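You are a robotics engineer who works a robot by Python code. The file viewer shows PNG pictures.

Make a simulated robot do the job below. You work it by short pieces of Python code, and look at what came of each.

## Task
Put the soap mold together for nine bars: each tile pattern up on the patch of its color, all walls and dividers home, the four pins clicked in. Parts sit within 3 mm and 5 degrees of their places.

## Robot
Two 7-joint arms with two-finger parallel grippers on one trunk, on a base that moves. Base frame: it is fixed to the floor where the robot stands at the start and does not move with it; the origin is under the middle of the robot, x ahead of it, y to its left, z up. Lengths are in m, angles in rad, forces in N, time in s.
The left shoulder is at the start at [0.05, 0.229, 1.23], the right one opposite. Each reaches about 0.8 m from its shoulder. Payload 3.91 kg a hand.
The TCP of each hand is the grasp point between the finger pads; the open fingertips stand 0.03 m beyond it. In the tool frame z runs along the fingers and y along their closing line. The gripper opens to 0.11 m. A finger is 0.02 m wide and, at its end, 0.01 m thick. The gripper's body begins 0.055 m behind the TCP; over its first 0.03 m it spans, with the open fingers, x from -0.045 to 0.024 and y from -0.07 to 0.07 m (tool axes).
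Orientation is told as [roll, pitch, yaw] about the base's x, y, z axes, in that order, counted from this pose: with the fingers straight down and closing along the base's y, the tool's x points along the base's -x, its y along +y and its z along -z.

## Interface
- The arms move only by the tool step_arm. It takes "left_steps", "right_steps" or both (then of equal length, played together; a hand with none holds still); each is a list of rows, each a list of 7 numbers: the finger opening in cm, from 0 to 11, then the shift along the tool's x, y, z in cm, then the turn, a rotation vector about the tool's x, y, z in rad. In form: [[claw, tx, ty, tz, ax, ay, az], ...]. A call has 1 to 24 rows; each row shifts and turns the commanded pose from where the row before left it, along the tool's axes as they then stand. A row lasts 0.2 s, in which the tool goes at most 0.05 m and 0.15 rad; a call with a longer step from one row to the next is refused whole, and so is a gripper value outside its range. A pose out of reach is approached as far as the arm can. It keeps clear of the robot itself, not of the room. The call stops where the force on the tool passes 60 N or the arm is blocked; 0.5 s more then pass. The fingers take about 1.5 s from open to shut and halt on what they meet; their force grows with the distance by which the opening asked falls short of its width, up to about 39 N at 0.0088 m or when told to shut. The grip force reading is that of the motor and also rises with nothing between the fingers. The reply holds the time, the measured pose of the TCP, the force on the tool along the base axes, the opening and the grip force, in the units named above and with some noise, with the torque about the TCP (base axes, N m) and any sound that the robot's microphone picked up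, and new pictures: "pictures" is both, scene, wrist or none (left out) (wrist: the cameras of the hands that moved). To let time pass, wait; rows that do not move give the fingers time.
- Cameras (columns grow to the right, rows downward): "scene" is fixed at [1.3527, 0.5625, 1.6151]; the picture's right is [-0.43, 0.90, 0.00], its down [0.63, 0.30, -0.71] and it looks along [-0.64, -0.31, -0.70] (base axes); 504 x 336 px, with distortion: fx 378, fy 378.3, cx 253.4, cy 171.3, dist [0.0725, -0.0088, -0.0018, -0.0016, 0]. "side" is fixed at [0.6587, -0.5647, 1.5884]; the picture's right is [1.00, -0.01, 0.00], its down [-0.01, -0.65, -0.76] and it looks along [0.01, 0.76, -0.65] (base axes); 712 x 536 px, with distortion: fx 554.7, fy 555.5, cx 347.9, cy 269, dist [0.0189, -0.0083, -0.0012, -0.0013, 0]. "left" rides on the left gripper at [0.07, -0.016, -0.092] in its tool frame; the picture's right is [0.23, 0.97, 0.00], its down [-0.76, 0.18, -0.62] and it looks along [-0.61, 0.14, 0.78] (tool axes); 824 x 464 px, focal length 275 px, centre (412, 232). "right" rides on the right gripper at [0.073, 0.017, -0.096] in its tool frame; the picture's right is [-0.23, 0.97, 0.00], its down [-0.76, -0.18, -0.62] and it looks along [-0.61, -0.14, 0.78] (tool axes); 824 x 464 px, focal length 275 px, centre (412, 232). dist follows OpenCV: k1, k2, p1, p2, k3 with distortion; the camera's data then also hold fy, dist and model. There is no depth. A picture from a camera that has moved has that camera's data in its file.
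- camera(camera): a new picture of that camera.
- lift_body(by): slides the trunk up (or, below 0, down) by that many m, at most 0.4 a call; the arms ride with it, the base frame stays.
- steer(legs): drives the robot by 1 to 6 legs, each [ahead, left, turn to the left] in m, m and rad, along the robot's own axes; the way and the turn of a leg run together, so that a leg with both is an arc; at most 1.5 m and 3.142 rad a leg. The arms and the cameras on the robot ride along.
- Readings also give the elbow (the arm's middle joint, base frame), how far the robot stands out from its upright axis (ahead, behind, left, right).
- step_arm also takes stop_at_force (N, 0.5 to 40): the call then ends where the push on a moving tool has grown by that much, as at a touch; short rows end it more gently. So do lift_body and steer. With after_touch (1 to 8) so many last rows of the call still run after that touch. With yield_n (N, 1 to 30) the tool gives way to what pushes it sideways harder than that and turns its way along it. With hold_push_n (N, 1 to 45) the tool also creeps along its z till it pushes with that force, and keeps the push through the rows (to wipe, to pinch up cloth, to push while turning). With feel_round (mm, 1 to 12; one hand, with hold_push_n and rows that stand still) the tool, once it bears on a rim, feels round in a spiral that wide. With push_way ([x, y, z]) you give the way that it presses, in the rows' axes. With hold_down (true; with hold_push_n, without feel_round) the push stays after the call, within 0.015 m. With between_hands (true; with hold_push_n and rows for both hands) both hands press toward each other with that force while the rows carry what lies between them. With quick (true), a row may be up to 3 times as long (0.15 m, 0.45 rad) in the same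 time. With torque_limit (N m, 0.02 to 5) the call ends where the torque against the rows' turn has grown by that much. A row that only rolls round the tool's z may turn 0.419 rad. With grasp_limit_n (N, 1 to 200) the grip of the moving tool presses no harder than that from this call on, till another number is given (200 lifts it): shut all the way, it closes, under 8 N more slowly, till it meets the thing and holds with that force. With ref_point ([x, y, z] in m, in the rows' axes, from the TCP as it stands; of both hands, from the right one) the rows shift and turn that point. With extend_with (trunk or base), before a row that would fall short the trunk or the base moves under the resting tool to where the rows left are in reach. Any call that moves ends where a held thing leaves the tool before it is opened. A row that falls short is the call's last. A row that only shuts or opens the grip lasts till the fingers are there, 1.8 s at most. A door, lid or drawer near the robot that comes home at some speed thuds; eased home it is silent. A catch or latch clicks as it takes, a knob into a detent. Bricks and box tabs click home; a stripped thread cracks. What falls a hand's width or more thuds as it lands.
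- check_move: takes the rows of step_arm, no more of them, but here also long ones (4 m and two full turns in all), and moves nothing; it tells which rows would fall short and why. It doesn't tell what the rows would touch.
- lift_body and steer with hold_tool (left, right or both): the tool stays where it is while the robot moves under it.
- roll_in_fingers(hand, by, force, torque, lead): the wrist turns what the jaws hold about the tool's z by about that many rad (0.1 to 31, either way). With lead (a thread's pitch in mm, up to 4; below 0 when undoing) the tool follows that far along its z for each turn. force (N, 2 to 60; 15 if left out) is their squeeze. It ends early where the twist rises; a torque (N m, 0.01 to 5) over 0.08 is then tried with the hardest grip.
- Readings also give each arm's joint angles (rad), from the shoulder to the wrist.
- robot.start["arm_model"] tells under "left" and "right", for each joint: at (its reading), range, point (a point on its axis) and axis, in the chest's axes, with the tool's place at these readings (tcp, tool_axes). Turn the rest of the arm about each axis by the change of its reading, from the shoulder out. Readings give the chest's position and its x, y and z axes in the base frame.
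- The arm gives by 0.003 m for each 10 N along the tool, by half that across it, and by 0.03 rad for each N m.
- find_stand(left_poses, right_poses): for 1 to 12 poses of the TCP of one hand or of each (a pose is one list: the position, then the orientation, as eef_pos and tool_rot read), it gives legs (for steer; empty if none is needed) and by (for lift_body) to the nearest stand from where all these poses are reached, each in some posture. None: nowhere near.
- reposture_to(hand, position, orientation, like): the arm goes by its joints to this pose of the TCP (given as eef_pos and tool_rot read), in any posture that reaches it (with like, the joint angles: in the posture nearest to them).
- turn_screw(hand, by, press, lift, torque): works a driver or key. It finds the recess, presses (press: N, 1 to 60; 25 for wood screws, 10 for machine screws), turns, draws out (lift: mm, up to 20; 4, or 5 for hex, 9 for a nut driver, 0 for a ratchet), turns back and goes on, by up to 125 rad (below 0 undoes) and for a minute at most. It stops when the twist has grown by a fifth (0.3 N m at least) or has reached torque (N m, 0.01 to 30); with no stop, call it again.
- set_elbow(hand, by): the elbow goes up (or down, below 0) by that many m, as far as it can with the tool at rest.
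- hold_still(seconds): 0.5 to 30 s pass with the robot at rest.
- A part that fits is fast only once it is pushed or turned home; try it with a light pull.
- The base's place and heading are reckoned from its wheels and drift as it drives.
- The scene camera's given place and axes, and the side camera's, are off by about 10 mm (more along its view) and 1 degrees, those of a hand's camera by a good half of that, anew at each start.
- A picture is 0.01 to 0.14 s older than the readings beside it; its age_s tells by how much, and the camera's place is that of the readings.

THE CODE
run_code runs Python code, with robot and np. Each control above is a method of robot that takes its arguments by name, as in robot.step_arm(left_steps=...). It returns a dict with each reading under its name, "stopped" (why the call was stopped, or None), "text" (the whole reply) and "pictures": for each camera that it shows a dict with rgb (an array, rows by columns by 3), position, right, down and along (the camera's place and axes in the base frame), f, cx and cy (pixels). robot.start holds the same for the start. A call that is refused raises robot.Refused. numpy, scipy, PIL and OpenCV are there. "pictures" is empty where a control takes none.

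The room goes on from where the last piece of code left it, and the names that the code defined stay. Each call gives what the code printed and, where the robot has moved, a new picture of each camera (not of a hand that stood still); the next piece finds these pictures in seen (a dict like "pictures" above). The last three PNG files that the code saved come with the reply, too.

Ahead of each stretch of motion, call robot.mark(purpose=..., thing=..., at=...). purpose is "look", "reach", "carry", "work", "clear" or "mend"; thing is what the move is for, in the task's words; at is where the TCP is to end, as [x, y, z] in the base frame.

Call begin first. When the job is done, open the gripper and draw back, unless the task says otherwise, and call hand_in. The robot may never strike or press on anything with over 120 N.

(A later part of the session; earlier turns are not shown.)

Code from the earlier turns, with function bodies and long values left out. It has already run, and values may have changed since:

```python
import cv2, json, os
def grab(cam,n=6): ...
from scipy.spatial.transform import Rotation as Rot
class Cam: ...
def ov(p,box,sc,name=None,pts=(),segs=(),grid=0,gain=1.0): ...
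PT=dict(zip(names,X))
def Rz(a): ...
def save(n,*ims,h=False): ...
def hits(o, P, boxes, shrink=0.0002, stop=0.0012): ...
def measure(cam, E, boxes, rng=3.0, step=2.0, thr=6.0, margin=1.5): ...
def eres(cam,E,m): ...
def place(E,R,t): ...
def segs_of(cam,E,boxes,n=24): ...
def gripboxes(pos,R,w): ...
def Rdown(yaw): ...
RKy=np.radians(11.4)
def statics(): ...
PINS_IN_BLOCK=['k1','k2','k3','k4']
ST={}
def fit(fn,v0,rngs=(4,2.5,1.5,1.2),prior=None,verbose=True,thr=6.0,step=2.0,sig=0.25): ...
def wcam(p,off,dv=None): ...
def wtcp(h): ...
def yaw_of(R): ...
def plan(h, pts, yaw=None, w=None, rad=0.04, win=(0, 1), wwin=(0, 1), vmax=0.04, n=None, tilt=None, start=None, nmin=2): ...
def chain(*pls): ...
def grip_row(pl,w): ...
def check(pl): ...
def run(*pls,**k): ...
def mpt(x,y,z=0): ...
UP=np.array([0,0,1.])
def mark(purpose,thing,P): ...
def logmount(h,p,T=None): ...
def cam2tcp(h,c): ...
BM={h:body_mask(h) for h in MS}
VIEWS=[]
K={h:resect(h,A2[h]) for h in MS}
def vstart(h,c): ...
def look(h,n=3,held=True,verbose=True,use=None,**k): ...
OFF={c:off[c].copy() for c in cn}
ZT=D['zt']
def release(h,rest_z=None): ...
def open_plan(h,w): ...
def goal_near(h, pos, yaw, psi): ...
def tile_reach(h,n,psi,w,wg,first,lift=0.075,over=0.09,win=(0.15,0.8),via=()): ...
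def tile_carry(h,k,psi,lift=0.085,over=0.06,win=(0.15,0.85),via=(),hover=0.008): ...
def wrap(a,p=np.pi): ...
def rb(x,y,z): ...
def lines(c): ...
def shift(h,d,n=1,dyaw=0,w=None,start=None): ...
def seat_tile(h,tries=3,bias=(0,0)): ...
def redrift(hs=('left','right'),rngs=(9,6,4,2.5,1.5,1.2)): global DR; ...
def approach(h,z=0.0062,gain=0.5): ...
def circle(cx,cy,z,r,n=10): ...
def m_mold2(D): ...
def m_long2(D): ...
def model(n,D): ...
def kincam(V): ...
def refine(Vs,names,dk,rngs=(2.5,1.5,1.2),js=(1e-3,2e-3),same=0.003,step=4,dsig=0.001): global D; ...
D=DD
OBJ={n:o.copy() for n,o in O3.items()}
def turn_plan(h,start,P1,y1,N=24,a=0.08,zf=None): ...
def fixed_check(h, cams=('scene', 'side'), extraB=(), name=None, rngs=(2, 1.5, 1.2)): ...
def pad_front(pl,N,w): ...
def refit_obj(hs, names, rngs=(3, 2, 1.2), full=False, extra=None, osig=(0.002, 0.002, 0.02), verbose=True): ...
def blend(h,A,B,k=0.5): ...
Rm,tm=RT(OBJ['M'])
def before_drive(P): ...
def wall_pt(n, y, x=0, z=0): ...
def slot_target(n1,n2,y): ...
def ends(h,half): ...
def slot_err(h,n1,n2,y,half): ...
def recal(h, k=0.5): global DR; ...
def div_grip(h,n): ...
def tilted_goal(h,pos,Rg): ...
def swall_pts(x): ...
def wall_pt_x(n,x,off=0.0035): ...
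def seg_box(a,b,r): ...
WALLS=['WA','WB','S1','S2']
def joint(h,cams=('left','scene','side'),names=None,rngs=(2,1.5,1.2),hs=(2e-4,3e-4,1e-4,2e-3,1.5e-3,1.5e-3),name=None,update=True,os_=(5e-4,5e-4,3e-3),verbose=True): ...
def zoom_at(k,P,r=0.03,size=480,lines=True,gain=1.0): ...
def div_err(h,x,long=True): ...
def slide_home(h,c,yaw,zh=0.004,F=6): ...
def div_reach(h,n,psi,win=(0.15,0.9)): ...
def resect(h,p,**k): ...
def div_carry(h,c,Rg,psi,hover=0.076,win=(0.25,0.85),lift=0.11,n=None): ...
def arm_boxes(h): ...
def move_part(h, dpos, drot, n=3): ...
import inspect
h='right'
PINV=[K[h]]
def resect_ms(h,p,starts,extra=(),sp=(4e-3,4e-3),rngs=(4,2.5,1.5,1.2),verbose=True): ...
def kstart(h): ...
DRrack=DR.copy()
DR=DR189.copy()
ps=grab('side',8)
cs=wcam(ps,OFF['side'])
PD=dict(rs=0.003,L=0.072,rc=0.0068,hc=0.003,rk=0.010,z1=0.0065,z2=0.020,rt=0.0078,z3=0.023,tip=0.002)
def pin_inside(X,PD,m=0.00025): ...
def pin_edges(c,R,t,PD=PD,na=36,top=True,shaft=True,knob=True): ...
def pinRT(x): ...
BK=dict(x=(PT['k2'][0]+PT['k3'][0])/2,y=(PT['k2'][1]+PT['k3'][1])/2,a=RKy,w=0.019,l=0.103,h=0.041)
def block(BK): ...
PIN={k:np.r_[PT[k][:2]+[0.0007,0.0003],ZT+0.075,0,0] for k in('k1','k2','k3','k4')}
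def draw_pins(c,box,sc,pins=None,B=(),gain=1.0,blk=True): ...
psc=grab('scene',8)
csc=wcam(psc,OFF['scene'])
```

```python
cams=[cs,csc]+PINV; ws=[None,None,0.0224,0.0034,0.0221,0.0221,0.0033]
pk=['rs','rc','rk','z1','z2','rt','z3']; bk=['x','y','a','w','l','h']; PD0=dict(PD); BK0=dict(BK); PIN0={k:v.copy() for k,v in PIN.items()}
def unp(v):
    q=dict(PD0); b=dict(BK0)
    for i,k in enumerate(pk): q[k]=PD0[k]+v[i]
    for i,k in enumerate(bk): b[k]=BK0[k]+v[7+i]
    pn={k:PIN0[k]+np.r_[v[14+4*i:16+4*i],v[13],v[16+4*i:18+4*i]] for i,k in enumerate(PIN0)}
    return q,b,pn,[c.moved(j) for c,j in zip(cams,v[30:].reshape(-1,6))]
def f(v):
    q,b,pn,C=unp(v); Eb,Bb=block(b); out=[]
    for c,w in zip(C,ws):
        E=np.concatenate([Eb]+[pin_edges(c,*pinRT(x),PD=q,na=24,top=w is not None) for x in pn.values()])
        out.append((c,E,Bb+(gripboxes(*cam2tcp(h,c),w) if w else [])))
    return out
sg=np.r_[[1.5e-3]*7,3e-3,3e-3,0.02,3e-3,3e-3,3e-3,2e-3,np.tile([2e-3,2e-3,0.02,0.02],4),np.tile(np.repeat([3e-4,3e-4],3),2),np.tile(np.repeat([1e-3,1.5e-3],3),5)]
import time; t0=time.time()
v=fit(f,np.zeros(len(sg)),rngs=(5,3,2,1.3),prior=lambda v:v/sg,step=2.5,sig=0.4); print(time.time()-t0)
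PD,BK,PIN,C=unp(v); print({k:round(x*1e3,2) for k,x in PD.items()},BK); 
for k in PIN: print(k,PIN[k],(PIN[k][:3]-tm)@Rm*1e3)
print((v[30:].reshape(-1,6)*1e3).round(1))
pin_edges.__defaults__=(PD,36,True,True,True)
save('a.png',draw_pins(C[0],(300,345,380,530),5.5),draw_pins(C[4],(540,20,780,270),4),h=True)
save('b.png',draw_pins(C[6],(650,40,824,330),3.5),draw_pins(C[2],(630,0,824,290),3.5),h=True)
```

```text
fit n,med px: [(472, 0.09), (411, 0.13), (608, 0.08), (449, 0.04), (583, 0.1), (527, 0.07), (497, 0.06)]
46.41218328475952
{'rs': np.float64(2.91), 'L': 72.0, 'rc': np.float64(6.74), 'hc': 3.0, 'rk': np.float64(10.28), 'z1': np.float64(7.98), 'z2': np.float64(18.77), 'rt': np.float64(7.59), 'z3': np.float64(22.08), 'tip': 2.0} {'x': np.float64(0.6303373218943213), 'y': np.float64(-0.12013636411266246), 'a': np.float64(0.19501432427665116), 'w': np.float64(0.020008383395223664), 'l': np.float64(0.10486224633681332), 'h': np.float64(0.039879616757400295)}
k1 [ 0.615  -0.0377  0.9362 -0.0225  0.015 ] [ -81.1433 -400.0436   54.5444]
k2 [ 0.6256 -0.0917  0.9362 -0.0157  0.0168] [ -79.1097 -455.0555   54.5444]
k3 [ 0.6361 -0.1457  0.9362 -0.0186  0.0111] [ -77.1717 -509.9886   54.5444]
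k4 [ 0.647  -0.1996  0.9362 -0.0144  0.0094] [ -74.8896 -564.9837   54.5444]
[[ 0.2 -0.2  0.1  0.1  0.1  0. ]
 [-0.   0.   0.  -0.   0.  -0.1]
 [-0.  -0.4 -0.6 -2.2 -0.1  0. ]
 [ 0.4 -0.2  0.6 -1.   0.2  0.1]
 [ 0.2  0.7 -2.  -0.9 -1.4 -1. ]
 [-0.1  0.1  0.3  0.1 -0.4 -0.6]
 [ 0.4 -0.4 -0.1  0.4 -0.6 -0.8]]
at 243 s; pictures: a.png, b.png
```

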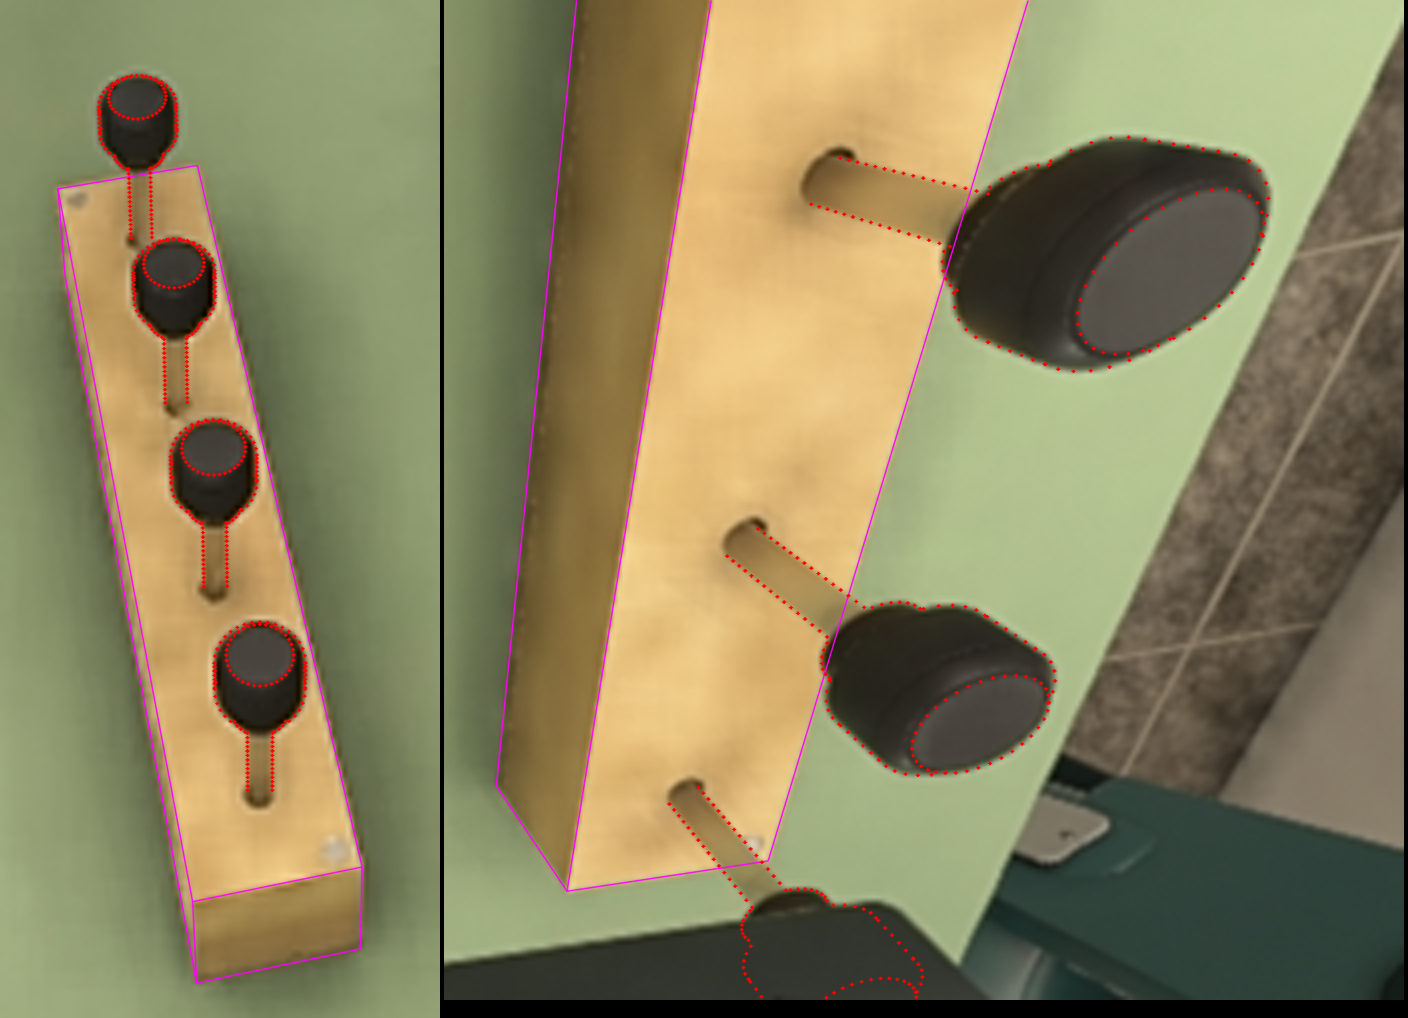

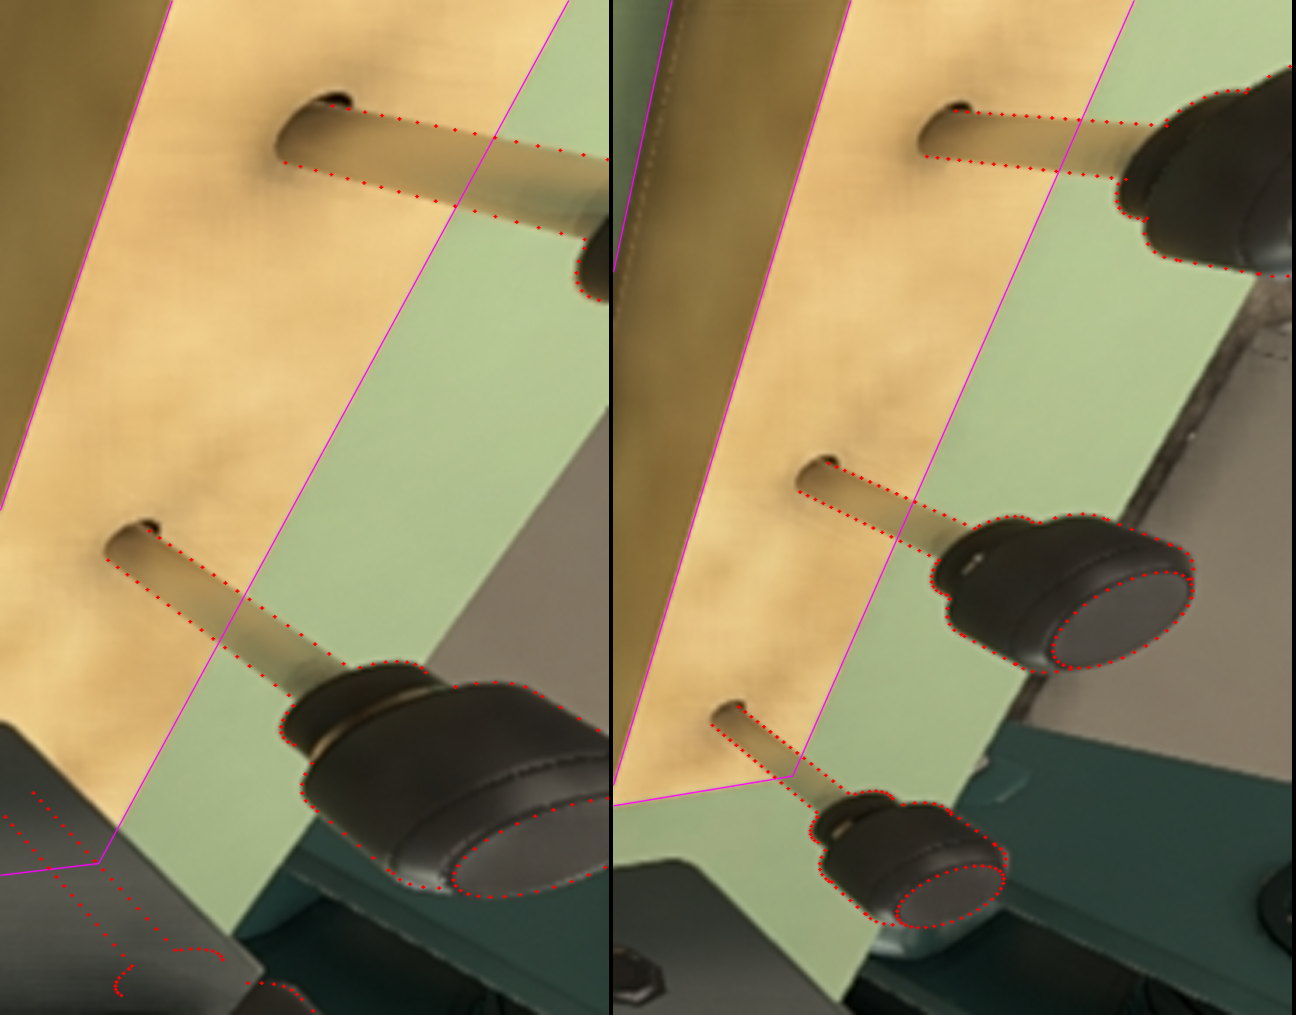

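```python
for V in VIEWS[-22:]:
    P,R=cam2tcp(V['h'],V['c']); Pk=cam2tcp(V['h'],kincam(dict(V,DR=DRrack)))[0]
    print(V['t'],V['h'],V['held'][0] if V['held'] else None,((P-tm)@Rm*1e3).round(0),round(np.degrees(yaw_of(R))),'seen-kin(DRrack) mold axes',((P-Pk)@Rm*1e3).round(1))
PGZ=0.0325; PSI=OBJ['M'][3]+np.pi/2
HOLES={'k1':('WB',0.153),'k2':('WA',0.153),'k3':('WB',-0.153),'k4':('WA',-0.153)}
s=kstart(h); s=(s[0],s[1],s[2],3.6)
for k,(wn,y) in HOLES.items():
    G=PIN[k][:3]+UP*PGZ; H=mpt(*wall_pt(wn,y)[:2],D['wh']+PGZ)
    p=plan(h,[s[0]+UP*0.08,G+UP*0.06,G,G+UP*0.11,H+UP*0.10,H],yaw=PSI,start=s,win=(0.05,0.35),rad=0.005,vmax=0.06)
    print(k,len(p['rows']),check(p))
```

```text
167.0 right D4 [ 188. -472.   41.] 101 seen-kin(DRrack) mold axes [-0.  -0.3  0.6]
172.8 right D4 [ 31.   4. 135.] 99 seen-kin(DRrack) mold axes [-0.2  0.4  0.3]
173.6 right D4 [ 30.   3. 123.] 99 seen-kin(DRrack) mold axes [ 1.   0.  -0.4]
175.4 right D4 [ 31.   3. 110.] 99 seen-kin(DRrack) mold axes [-0.1 -0.9 -0.5]
178.0 right D4 [30.  2. 64.] 99 seen-kin(DRrack) mold axes [-0.6 -0.1  0.4]
184.9 right D3 [ 143. -478.   40.] 101 seen-kin(DRrack) mold axes [-0.2  0.1 -0.2]
190.7 right D3 [-27.  -2. 138.] 99 seen-kin(DRrack) mold axes [-0.4  0.   0.1]
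191.7 right D3 [-28.  -3. 121.] 99 seen-kin(DRrack) mold axes [-0.5 -0.8  0. ]
193.2 right D3 [-30.  -3. 116.] 99 seen-kin(DRrack) mold axes [-0.4 -0.1  0.6]
194.7 right D3 [-29.  -3. 109.] 99 seen-kin(DRrack) mold axes [0.  0.1 0.3]
197.8 right D3 [-29.  -4.  62.] 99 seen-kin(DRrack) mold axes [-1.3 -0.3  0.1]
204.6 right D2 [  99. -478.   41.] 101 seen-kin(DRrack) mold axes [ 1.2 -0.   1.4]
212.7 right D2 [ -2.  42. 133.] -171 seen-kin(DRrack) mold axes [-2.8 -1.4  0.2]
214.0 right D2 [ -1.  42. 120.] -171 seen-kin(DRrack) mold axes [-2.2 -1.   0.5]
215.7 right D2 [  1.  42. 107.] -171 seen-kin(DRrack) mold axes [-2.3 -1.8 -0.2]
217.0 right D2 [ 1. 42. 90.] -171 seen-kin(DRrack) mold axes [-1.6 -1.1 -0.3]
219.9 right D2 [-0. 42. 63.] -171 seen-kin(DRrack) mold axes [-2.4 -0.6  0.2]
228.6 right D1 [  55. -478.   41.] 101 seen-kin(DRrack) mold axes [-0. -0.  0.]
236.7 right D1 [ -0. -44. 130.] -171 seen-kin(DRrack) mold axes [-3.1 -1.5  0.6]
238.0 right D1 [  0. -41. 121.] -171 seen-kin(DRrack) mold axes [-2.1 -1.5 -0.1]
239.7 right D1 [ -1. -42. 108.] -171 seen-kin(DRrack) mold axes [-1.7 -1.7 -0.3]
243.1 right D1 [ -0. -42.  63.] -171 seen-kin(DRrack) mold axes [-1.9 -2.5 -0.8]
k1 55 every row is in reach
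k2 55 right hand would fall short: row 11, 12 (row 11: joint 4 at its end (1 is at the shoulder); short by 0.036 m and 0.0 rad; another posture of the arm reaches the last pose; with extend_with the robot looks for a place from which the rows are in reach)
k3 55 every row is in reach
k4 55 right hand would fall short: row 14, 15, 16, 17, 18, 19 (row 14: joint 4 at its end (1 is at the shoulder); short by 0.076 m and 0.0 rad; another posture of the arm reaches the last pose; with extend_with the robot looks for a place from which the rows are in reach)
at 243 s; pictures: scene, side
```

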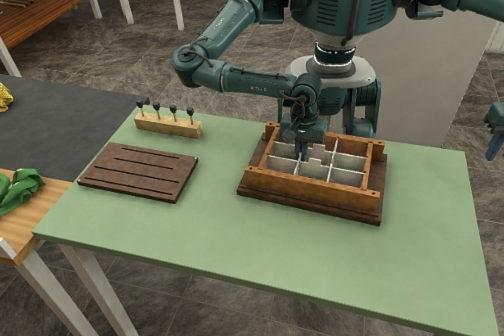

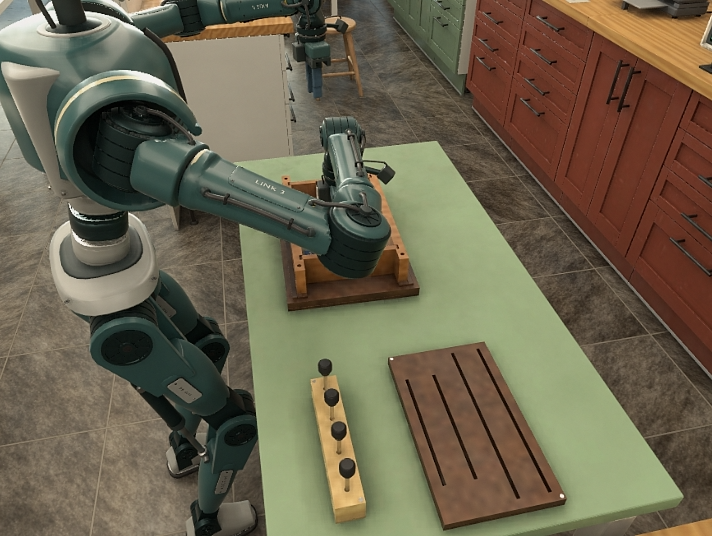

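```python
print({k:ST[k] for k in ST if 'robot' in k or 'stands' in k or 'chest' in k or 'trunk' in k})
DR=DRrack.copy(); s=kstart(h); s=(s[0],s[1],s[2],3.6)
hd=OBJ['M'][3]+np.radians(17)
for back,left in((0.08,0),(0.10,0),(0.12,0),(0.14,0),(0.10,0.03),(0.10,-0.03)):
    d=-(Rz(hd)@np.array([-back,left,0])); out=[]
    for k,(wn,y) in HOLES.items():
        G=PIN[k][:3]+UP*PGZ+d; H=mpt(*wall_pt(wn,y)[:2],D['wh']+PGZ)+d
        p=plan(h,[s[0]+UP*0.08+d,G+UP*0.06,G,G+UP*0.11,H+UP*0.10,H],yaw=PSI,start=s,win=(0.05,0.35),rad=0.005,vmax=0.06)
        t=check(p); out.append('ok' if t.startswith('every') else t[29:150])
    print(back,left,out)
```

```text
{'trunk travel left (down, up)': [-0.454, 0.049], 'robot x, y, heading': [0.2282, 0.2741, 0.451], 'stands out': [0.619, 0.295, 0.512, 0.477], 'chest position': [0.2257, 0.2746, 1.2336], 'chest axes': [[0.8998, 0.4364, 0.0001], [-0.4364, 0.8998, 0.0], [-0.0001, 0.0, 1.0]]}
0.08 0 ['row 15, 16, 17, 18, 19 (row 15: the arm is stretched; short by 0.005 m and 0.0 rad; no clear posture reaches the last pos', 'ok', 'ok', 'ok']
0.1 0 ['row 15, 16, 17, 18, 19 (row 15: the arm is stretched; short by 0.028 m and 0.0 rad; no clear posture reaches the last pos', 'ok', 'ok', 'ok']
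0.12 0 ['row 15, 16, 17, 18, 19 (row 15: the arm is stretched; short by 0.049 m and 0.0 rad; no clear posture reaches the last pos', 'ok', 'ok', 'ok']
0.14 0 ['row 15, 16, 17, 18, 19 (row 15: the arm is stretched; short by 0.071 m and 0.0 rad; no clear posture reaches the last pos', 'ok', 'ok', 'ok']
0.1 0.03 ['row 15, 16, 17, 18, 19 (row 15: the arm is stretched; short by 0.014 m and 0.0 rad; no clear posture reaches the last pos', 'ok', 'ok', 'ok']
0.1 -0.03 ['row 15, 16, 17, 18, 19 (row 15: the arm is stretched; short by 0.041 m and 0.0 rad; no clear posture reaches the last pos', 'ok', 'ok', 'ok']
at 243 s; pictures: scene, side
```

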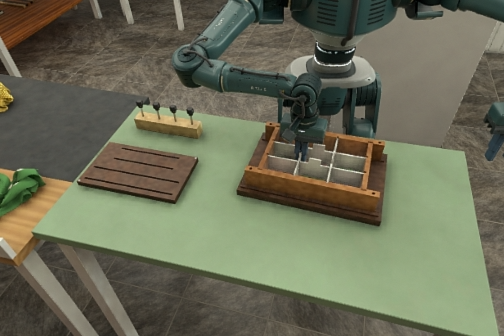

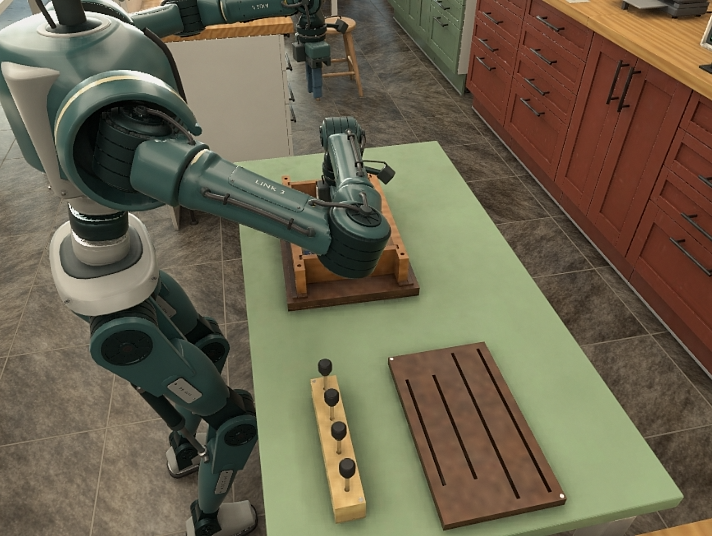

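```python
HOLES={'k4':('WB',0.153),'k3':('WB',-0.153),'k2':('WA',0.153),'k1':('WA',-0.153)}
def pin_scene(c,skip=()):
    Eb,Bb=block(BK); return np.concatenate([Eb]+[pin_edges(c,*pinRT(PIN[k]),PD=PD,na=24) for k in PINS_IN_BLOCK if k not in skip]),Bb
def pin_resect(h,rngs=(7,4,2.5,1.5,1.2),n=3):
    p=grab(h,n); logmount(h,p); p['mask']=BM[h]; c0=wcam(p,OFF[h],DR); w=ST[h+'_gripper_width']
    def f(v):
        c=c0.moved(v); E,B=pin_scene(c); return [(c,E,B+gripboxes(*cam2tcp(h,c),w))]
    v=fit(f,np.zeros(6),rngs=rngs,prior=lambda v:v/np.repeat([2e-3,2e-3],3),step=3); K[h]=c=c0.moved(v); P,R=cam2tcp(h,c); Pw,Rw=wtcp(h)
    print('   seen-read mm',((P-Pw)@Rm*1e3).round(2),'mrad',(Rot.from_matrix(R@Rw.T).as_rotvec()@Rm*1e3).round(1)); return c
def pin_goal(k):
    R,t=pinRT(PIN[k]); ty=Rdown(PSI)[:,1]; rv=np.r_[PIN[k][3:5],0]
    return t+R@np.array([0,0,0.0135])+Rot.from_rotvec(ty*(rv@ty)).as_matrix()@UP*(PGZ-0.0135),ty*(rv@ty)
release(h,rest_z=0.004); DR=DRrack.copy(); k='k4'; G,tl=pin_goal(k); print(G,tl)
s=kstart(h); P=s[0]; op=dict(h=h,rows=[[2.2,0,0,0,0,0,0]],Ps=P[None],Rs=[s[1]],end=(P,s[1],s[2],2.2))
pr=chain(op,plan(h,[P+UP*0.075,G+UP*0.062,G+UP*0.038],yaw=PSI,w=3.6,tilt=tl,start=op['end'],win=(0.15,0.9),wwin=(0.2,0.6),rad=[0.025,0.02],vmax=0.045))
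c1=check(pr); print(len(pr['rows']),c1); assert c1.startswith('every')
mark('reach','pin',G)
r=run(pr); assert not r['stopped']
c=pin_resect(h); save('a.png',draw_pins(c,(250,0,600,300),3,pins=[PIN[k] for k in PINS_IN_BLOCK]))
```

```text
[ 0.6471 -0.1992  0.9687] [-0.0126 -0.002   0.    ]
26 every row is in reach
[right t=249.5] P=[ 0.649  -0.1992  1.0056] yaw=99.34 tilt=[-0.0102 -0.0057] F=[0.0, 0.0, 0.5] T=[-0.02, 0.0, 0.0] w=0.0361 g=0.1 chest z=1.2331
    q=[1.136, 2.15, -1.518, 1.822, 1.717, -1.206, -1.628] stopped=None
    > right joints allow a turn about the tool's z of: [4.712, -1.396]
    off target mm [ 1.9769  0.0309 -1.0983] deg 0.33
  fit n,med px: [(307, 0.17)]
   seen-read mm [-0.77 -1.45  0.71] mrad [ 2.1 -0.   0.4]
at 250 s; pictures: scene, right, side, a.png
```

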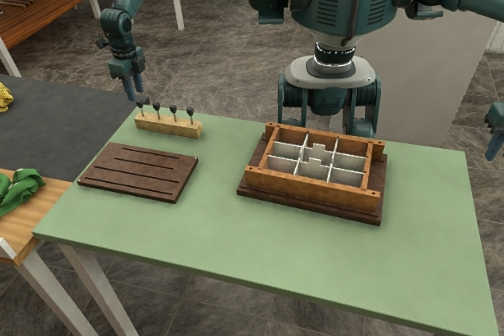

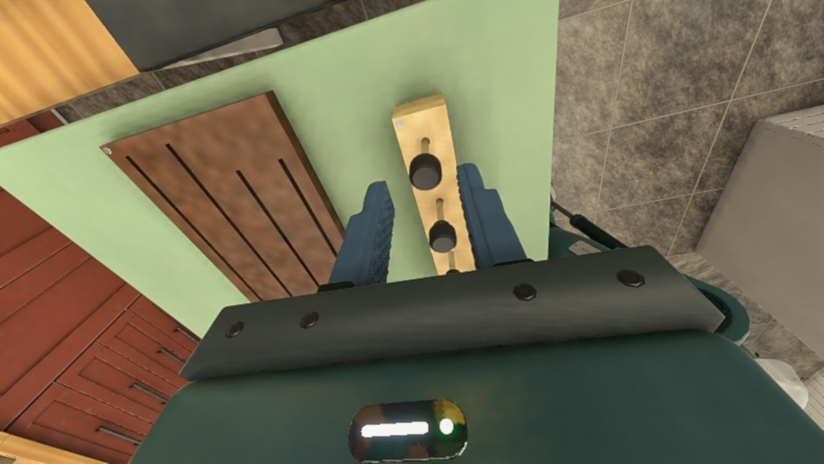

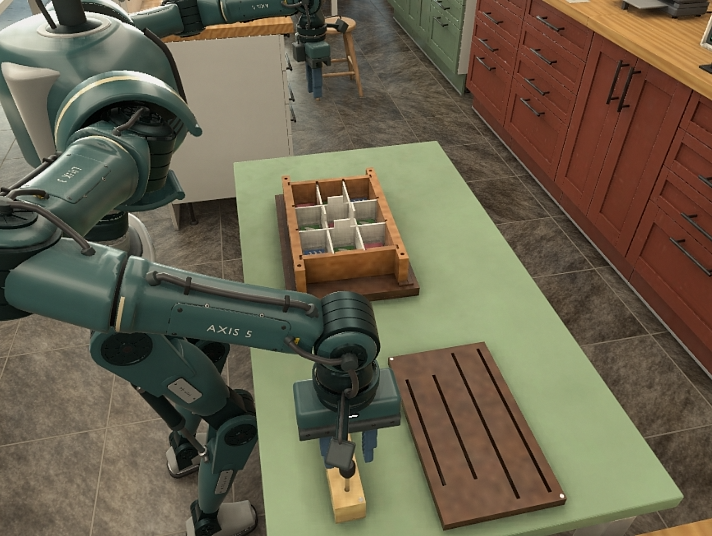

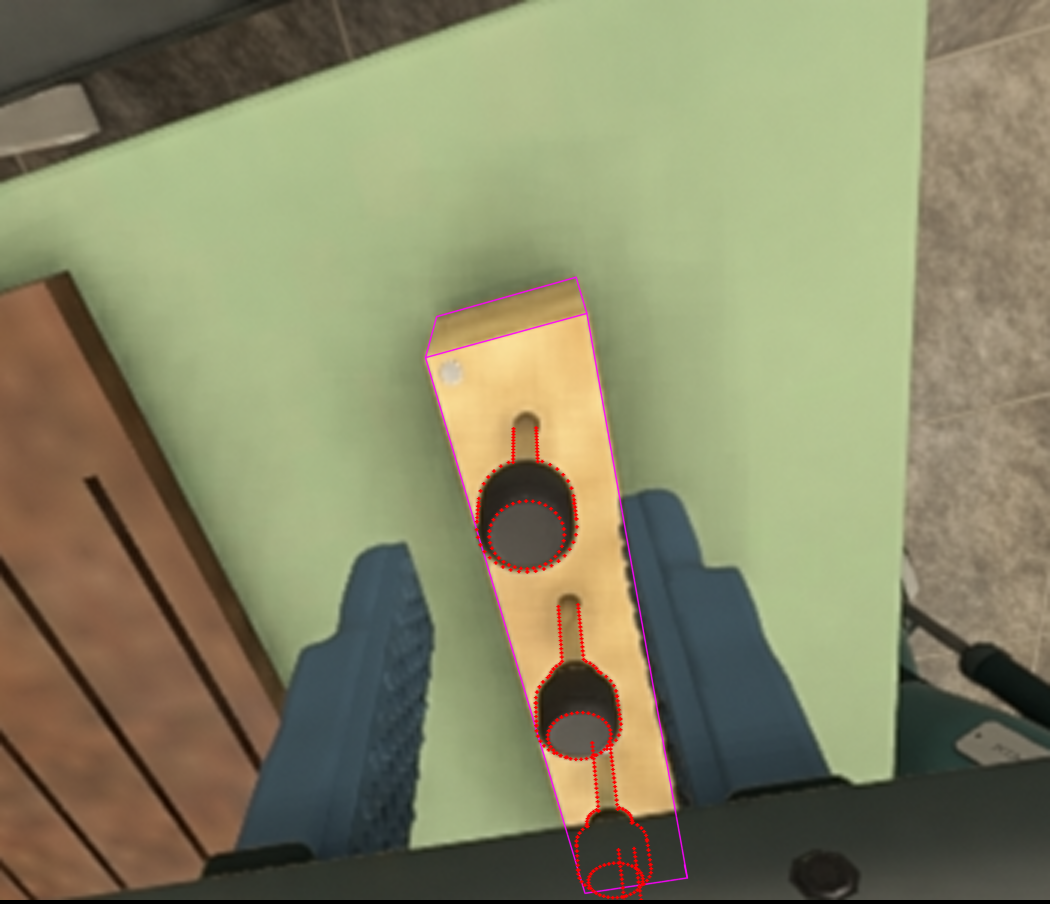

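```python
def tool_off(h,k):
    P,R=cam2tcp(h,K[h]); Rp,tp=pinRT(PIN[k]); d=(tp+Rp@np.array([0,0,0.0135])-P)@R; print('   knob in tool mm',(d*1e3).round(2)); return d
def pin_grip(h,k):
    G,tl=pin_goal(k); s=vstart(h,K[h]); recal(h,0.8)
    r=run(plan(h,[G],yaw=PSI,tilt=tl,start=s,n=5,win=(0,0.6)),stop_at_force=8) if False else run(plan(h,[G],yaw=PSI,tilt=tl,start=s,n=5,win=(0,0.6)))
    assert not r['stopped']
    pin_resect(h,rngs=(4,2.5,1.5,1.2)); d=tool_off(h,k)
    if abs(d[1])<0.0009 and abs(d[0])<0.0015 and abs(d[2]-0.019)<0.002: pl=open_plan(h,0.0)
    else:
        R=cam2tcp(h,K[h])[1]; pl=shift(h,0.8*(R@(d-[0,0,0.019]))@Rm,n=1); pl=chain(pl,grip_row(pl,0.0))
    r=run(pl)
pin_grip(h,k)
p=grab(h,4); save('a.png',ov(p,(320,60,530,290),4))
```

```text
[right t=250.8] P=[ 0.6467 -0.1995  0.9683] yaw=98.65 tilt=[-0.0146  0.0028] F=[-0.3, -0.2, -0.7] T=[-0.02, -0.01, -0.02] w=0.0361 g=0.0 chest z=1.2331
    q=[1.121, 2.1, -1.621, 1.803, 1.688, -1.098, -1.6] stopped=None
    > right joints allow a turn about the tool's z of: [4.538, -1.396]
    off target mm [-0.3349 -0.2833 -0.3983] deg -0.36
  fit n,med px: [(228, 0.14)]
   seen-read mm [ 0.36 -0.3  -0.94] mrad [ 3.4 -2.1  2.6]
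   knob in tool mm [-0.48 -0.06 17.66]
[right t=251.6] P=[ 0.6467 -0.1994  0.9684] yaw=98.70 tilt=[-0.0174  0.0014] F=[0.3, 0.3, -0.2] T=[-0.01, -0.03, -0.01] w=0.0192 g=39.0 chest z=1.2331
    q=[1.119, 2.101, -1.62, 1.808, 1.681, -1.096, -1.595] stopped=None
    > left_mean force: [0.12, 0.48, 0.2]
    > right_mean force: [-0.14, -0.15, 0.05]
    > right joints allow a turn about the tool's z of: [4.538, -1.396]
    off target mm [-0.4064  0.3443  1.0387] deg -0.09
at 252 s; pictures: scene, right, side, a.png
```

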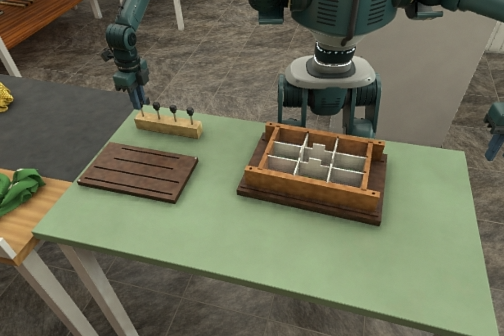

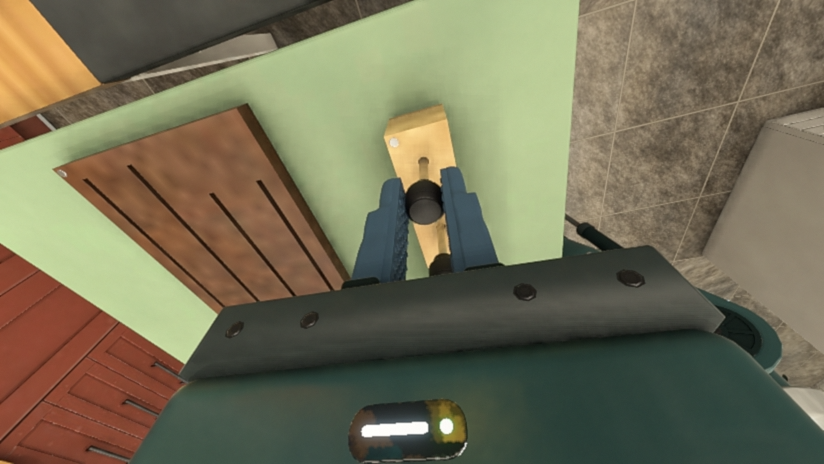

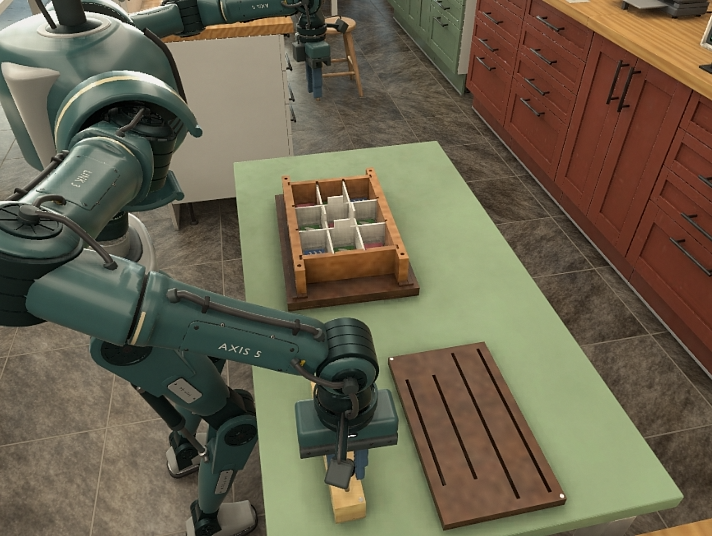

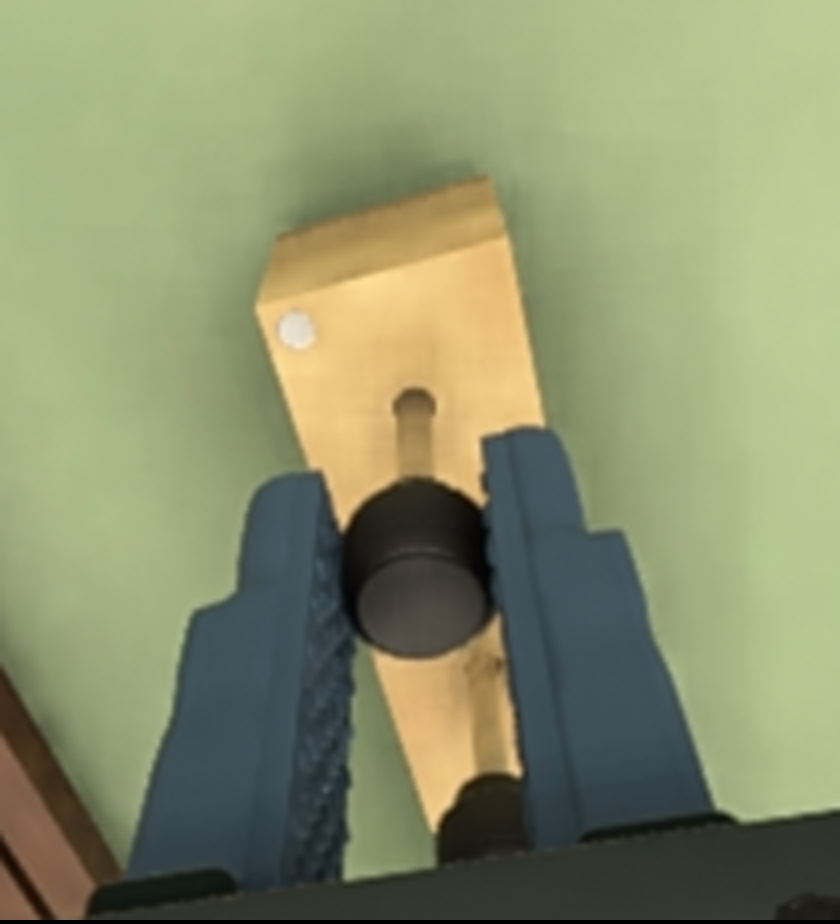

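```python
HP={}
def pin_after_grip(h,k):
    p=grab(h,4); logmount(h,p); p['mask']=BM[h]; c0=wcam(p,OFF[h],DR); w=ST[h+'_gripper_width']+0.001; x0=PIN[k].copy()
    def f(v):
        c=c0.moved(v[:6]); E,B=pin_scene(c,skip=(k,)); x=x0+np.r_[v[6:8],0,v[8:]]
        return [(c,np.concatenate([E,pin_edges(c,*pinRT(x),PD=PD)]),B+gripboxes(*cam2tcp(h,c),w))]
    v=fit(f,np.zeros(10),rngs=(4,2.5,1.5,1.2),prior=lambda v:v/np.r_[[1e-3]*3,[2e-3]*3,1e-3,1e-3,0.015,0.015],step=3); K[h]=c=c0.moved(v[:6])
    P,R=cam2tcp(h,c); Rp,tp=pinRT(x0+np.r_[v[6:8],0,v[8:]]); HP[h]=(R.T@Rp,(tp-P)@R); PINS_IN_BLOCK.remove(k)
    print('   in tool mm',(HP[h][1]*1e3).round(2),'axis',(HP[h][0][:,2]*1e3).round(1),'moved',(v[6:]*1e3).round(1))
def pin_pose(h,c=None,H=None):
    P,R=cam2tcp(h,c or K[h]); H=H or HP[h]; return R@H[0],P+R@H[1]
def hole_of(k): wn,y=HOLES[k]; return np.r_[wall_pt(wn,np.sign(y)*D['why'])[:2],D['wh']]
def pin_carry(h,k,hover=0.014,via=()):
    s=vstart(h,K[h]); R0=Rdown(PSI); ax=R0@HP[h][0][:,2]; tl=np.cross(ax,UP); tl[2]=0; Rg=Rot.from_rotvec(tl).as_matrix()@R0
    Q=mpt(*hole_of(k))-Rg@HP[h][1]; print('tilt',tl); zc=0.8817+0.092+PD['L']+HP[h][1][2]
    mark('carry','pin',Q)
    t0=Rot.from_matrix(s[1]@Rdown(s[2]).T).as_rotvec(); p1=plan(h,[s[0]+UP*0.02],start=s,n=3,tilt=t0)
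    top=lambda P:np.r_[P[:2],zc]
    p2=plan(h,[top(s[0])]+[top(mpt(*x)) for x in via]+[top(Q),Q+UP*(PD['L']+hover)],yaw=PSI,tilt=tl,start=p1['end'],win=(0.2,0.8),rad=[0.025]+[0.1]*len(via)+[0.015],vmax=0.045)
    c1=check(chain(p1,p2)); print(len(p2['rows']),c1); assert c1.startswith('every')
    r=run(p1,stop_at_force=10); assert not r['stopped']
    r=run(p2); assert not r['stopped']
pin_after_grip(h,k)
joint.F=None
pin_carry(h,k,hover=0.015)
look(h)
p=K[h].p; save('a.png',draw_pins(K[h],(300,60,540,260),4.5,pins=[pin_pose(h)],blk=False))
```

```text
fit n,med px: [(223, 0.14)]
   in tool mm [-0.35  0.59 31.5 ] axis [    1.5     0.8 -1000. ] moved [-0.4 -0.1 -2.5 -8.5]
tilt [-0.0016  0.0006  0.    ]
27 every row is in reach
[right t=252.8] P=[ 0.6471 -0.1994  0.9884] yaw=98.76 tilt=[-0.0184  0.0012] F=[0.2, -0.7, -0.4] T=[-0.03, 0.04, 0.01] w=0.0192 g=38.5 chest z=1.2331
    q=[1.14, 2.128, -1.567, 1.822, 1.689, -1.168, -1.6] stopped=None
    > right joints allow a turn about the tool's z of: [5.236, -1.396]
    off target mm [-0.1509  0.01    0.6949] deg -0.03
[right t=258.9] P=[0.7022 0.538  1.0618] yaw=99.22 tilt=[-0.001  -0.0002] F=[0.8, 0.1, -0.8] T=[0.02, 0.0, 0.0] w=0.0193 g=38.7 chest z=1.2328
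    q=[1.494, 0.012, -1.358, 1.019, 1.393, -1.709, -0.297] stopped=None
    > right joints allow a turn about the tool's z of: [3.316, -2.618]
    off target mm [-1.6155  1.786   1.7375] deg 0.22
  fit n,med px: [(1319, 0.2)]
   right seen-read TCP mm [ 0.96 -0.12 -0.84] rot mrad [3.6 2.6 1.7] cam off [-0.8  0.6  1.  -1.7  2.7 -0.1]
at 259 s; pictures: scene, right, side, a.png
```

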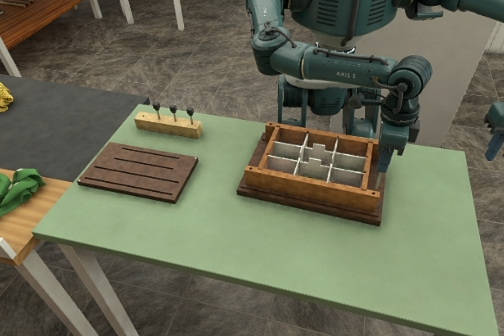

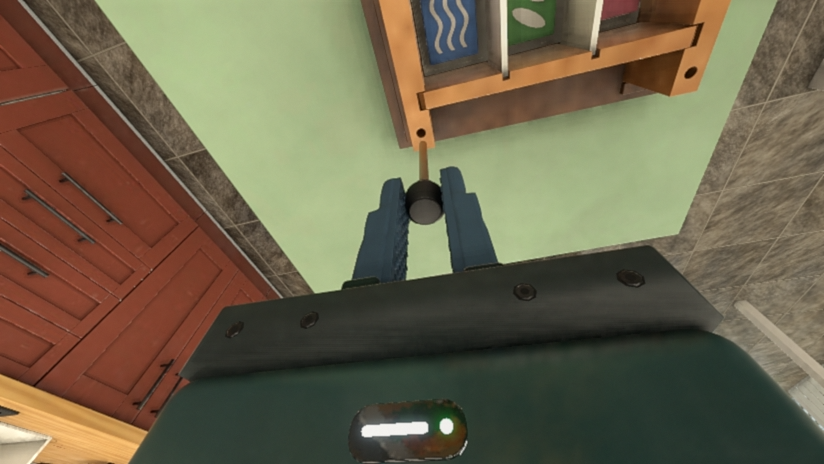

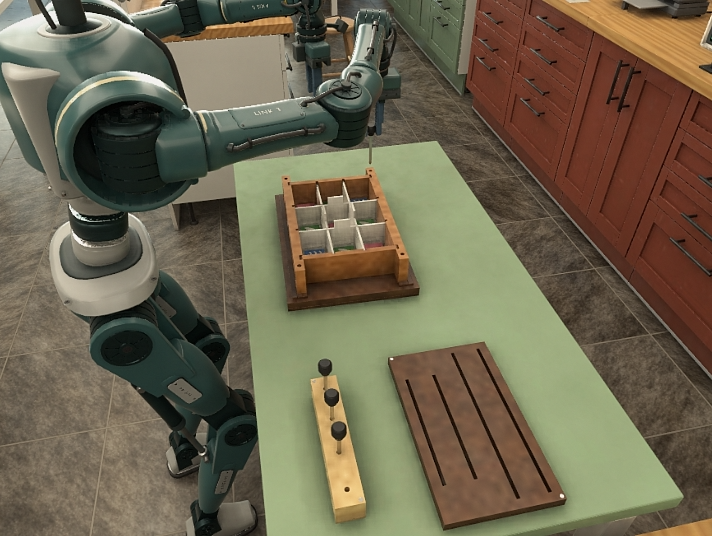

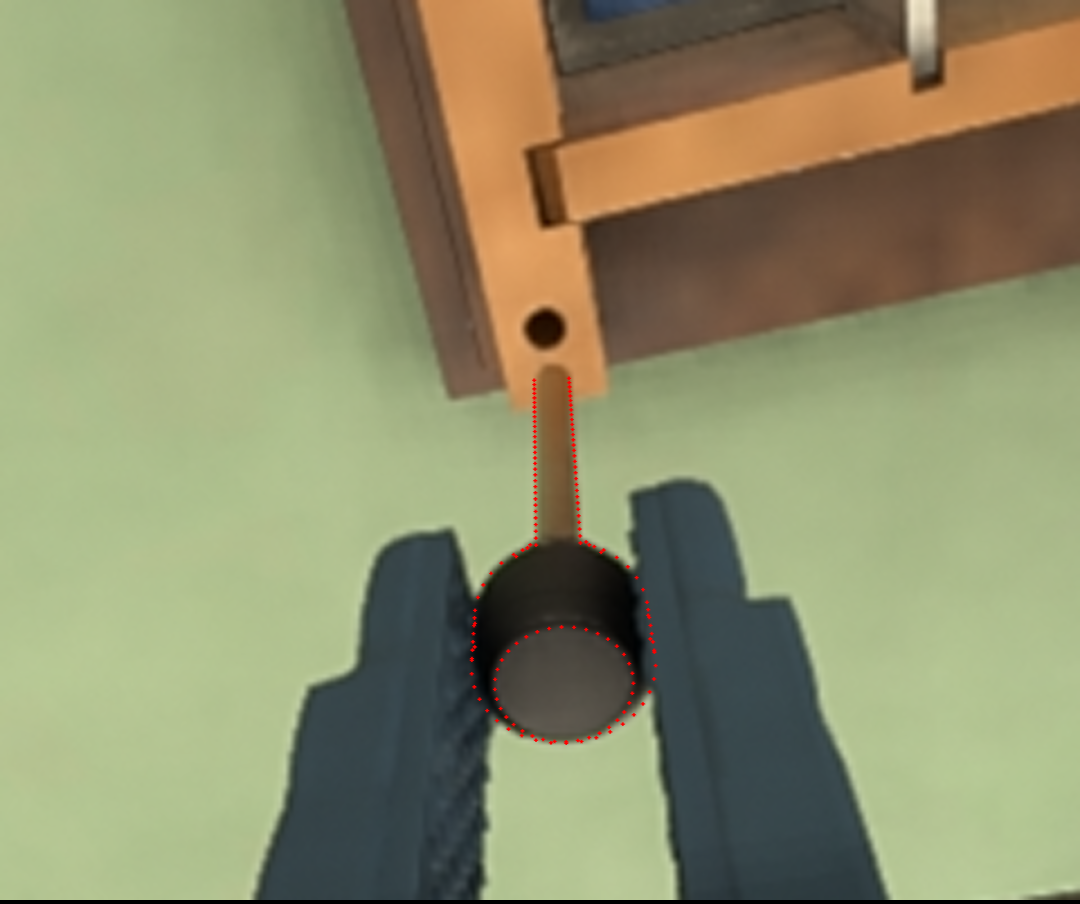

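```python
WD=WALLS+['D4','D3','D2','D1']
joint(h,names=WD)
Hh=mpt(*hole_of(k)); ims=[]
for cn,r_ in(('left',0.07),('side',0.07),('scene',0.07)):
    c=joint.F[cn][0]; Pm=Hh+UP*0.045; uv=c.proj(Pm); px=int(r_*c.f/((Pm-c.t)@c.R)[2])+1; H_,W_=c.p['rgb'].shape[:2]
    x0=int(np.clip(uv[0]-px,0,W_-2*px)); y0=int(np.clip(uv[1]-px,0,H_-2*px)); sc=(900 if cn=='left' else 500)/(2*px)
    ims.append(draw_pins(c,(x0,y0,x0+2*px,y0+2*px),sc,pins=[pin_pose(h)],blk=False))
save('a.png',ims[0]); save('b.png',*ims[1:],h=True)
c=joint.F['left'][0]; uv=c.proj(Hh+UP*0.015).astype(int); save('c.png',ov(c.p,(uv[0]-30,max(uv[1]-25,0),uv[0]+30,max(uv[1]-25,0)+50),14))
```

```text
fit n,med px: [(1987, 0.13), (1958, 0.17), (1104, 0.19), (1362, 0.21)]
   WA [-96.18   0.33] -0.7; WB [95.81  0.6 ] 0.2; S1 [  -0.19 -130.2 ] -0.6; S2 [ -0.63 131.03] 0.5; D4 [28.76 -0.16] 4.7; D3 [-30.37   0.05] 4.9; D2 [-1.42 41.8 ] 3.9; D1 [  0.04 -42.36] -2.3
at 259 s; pictures: a.png, b.png, c.png
```

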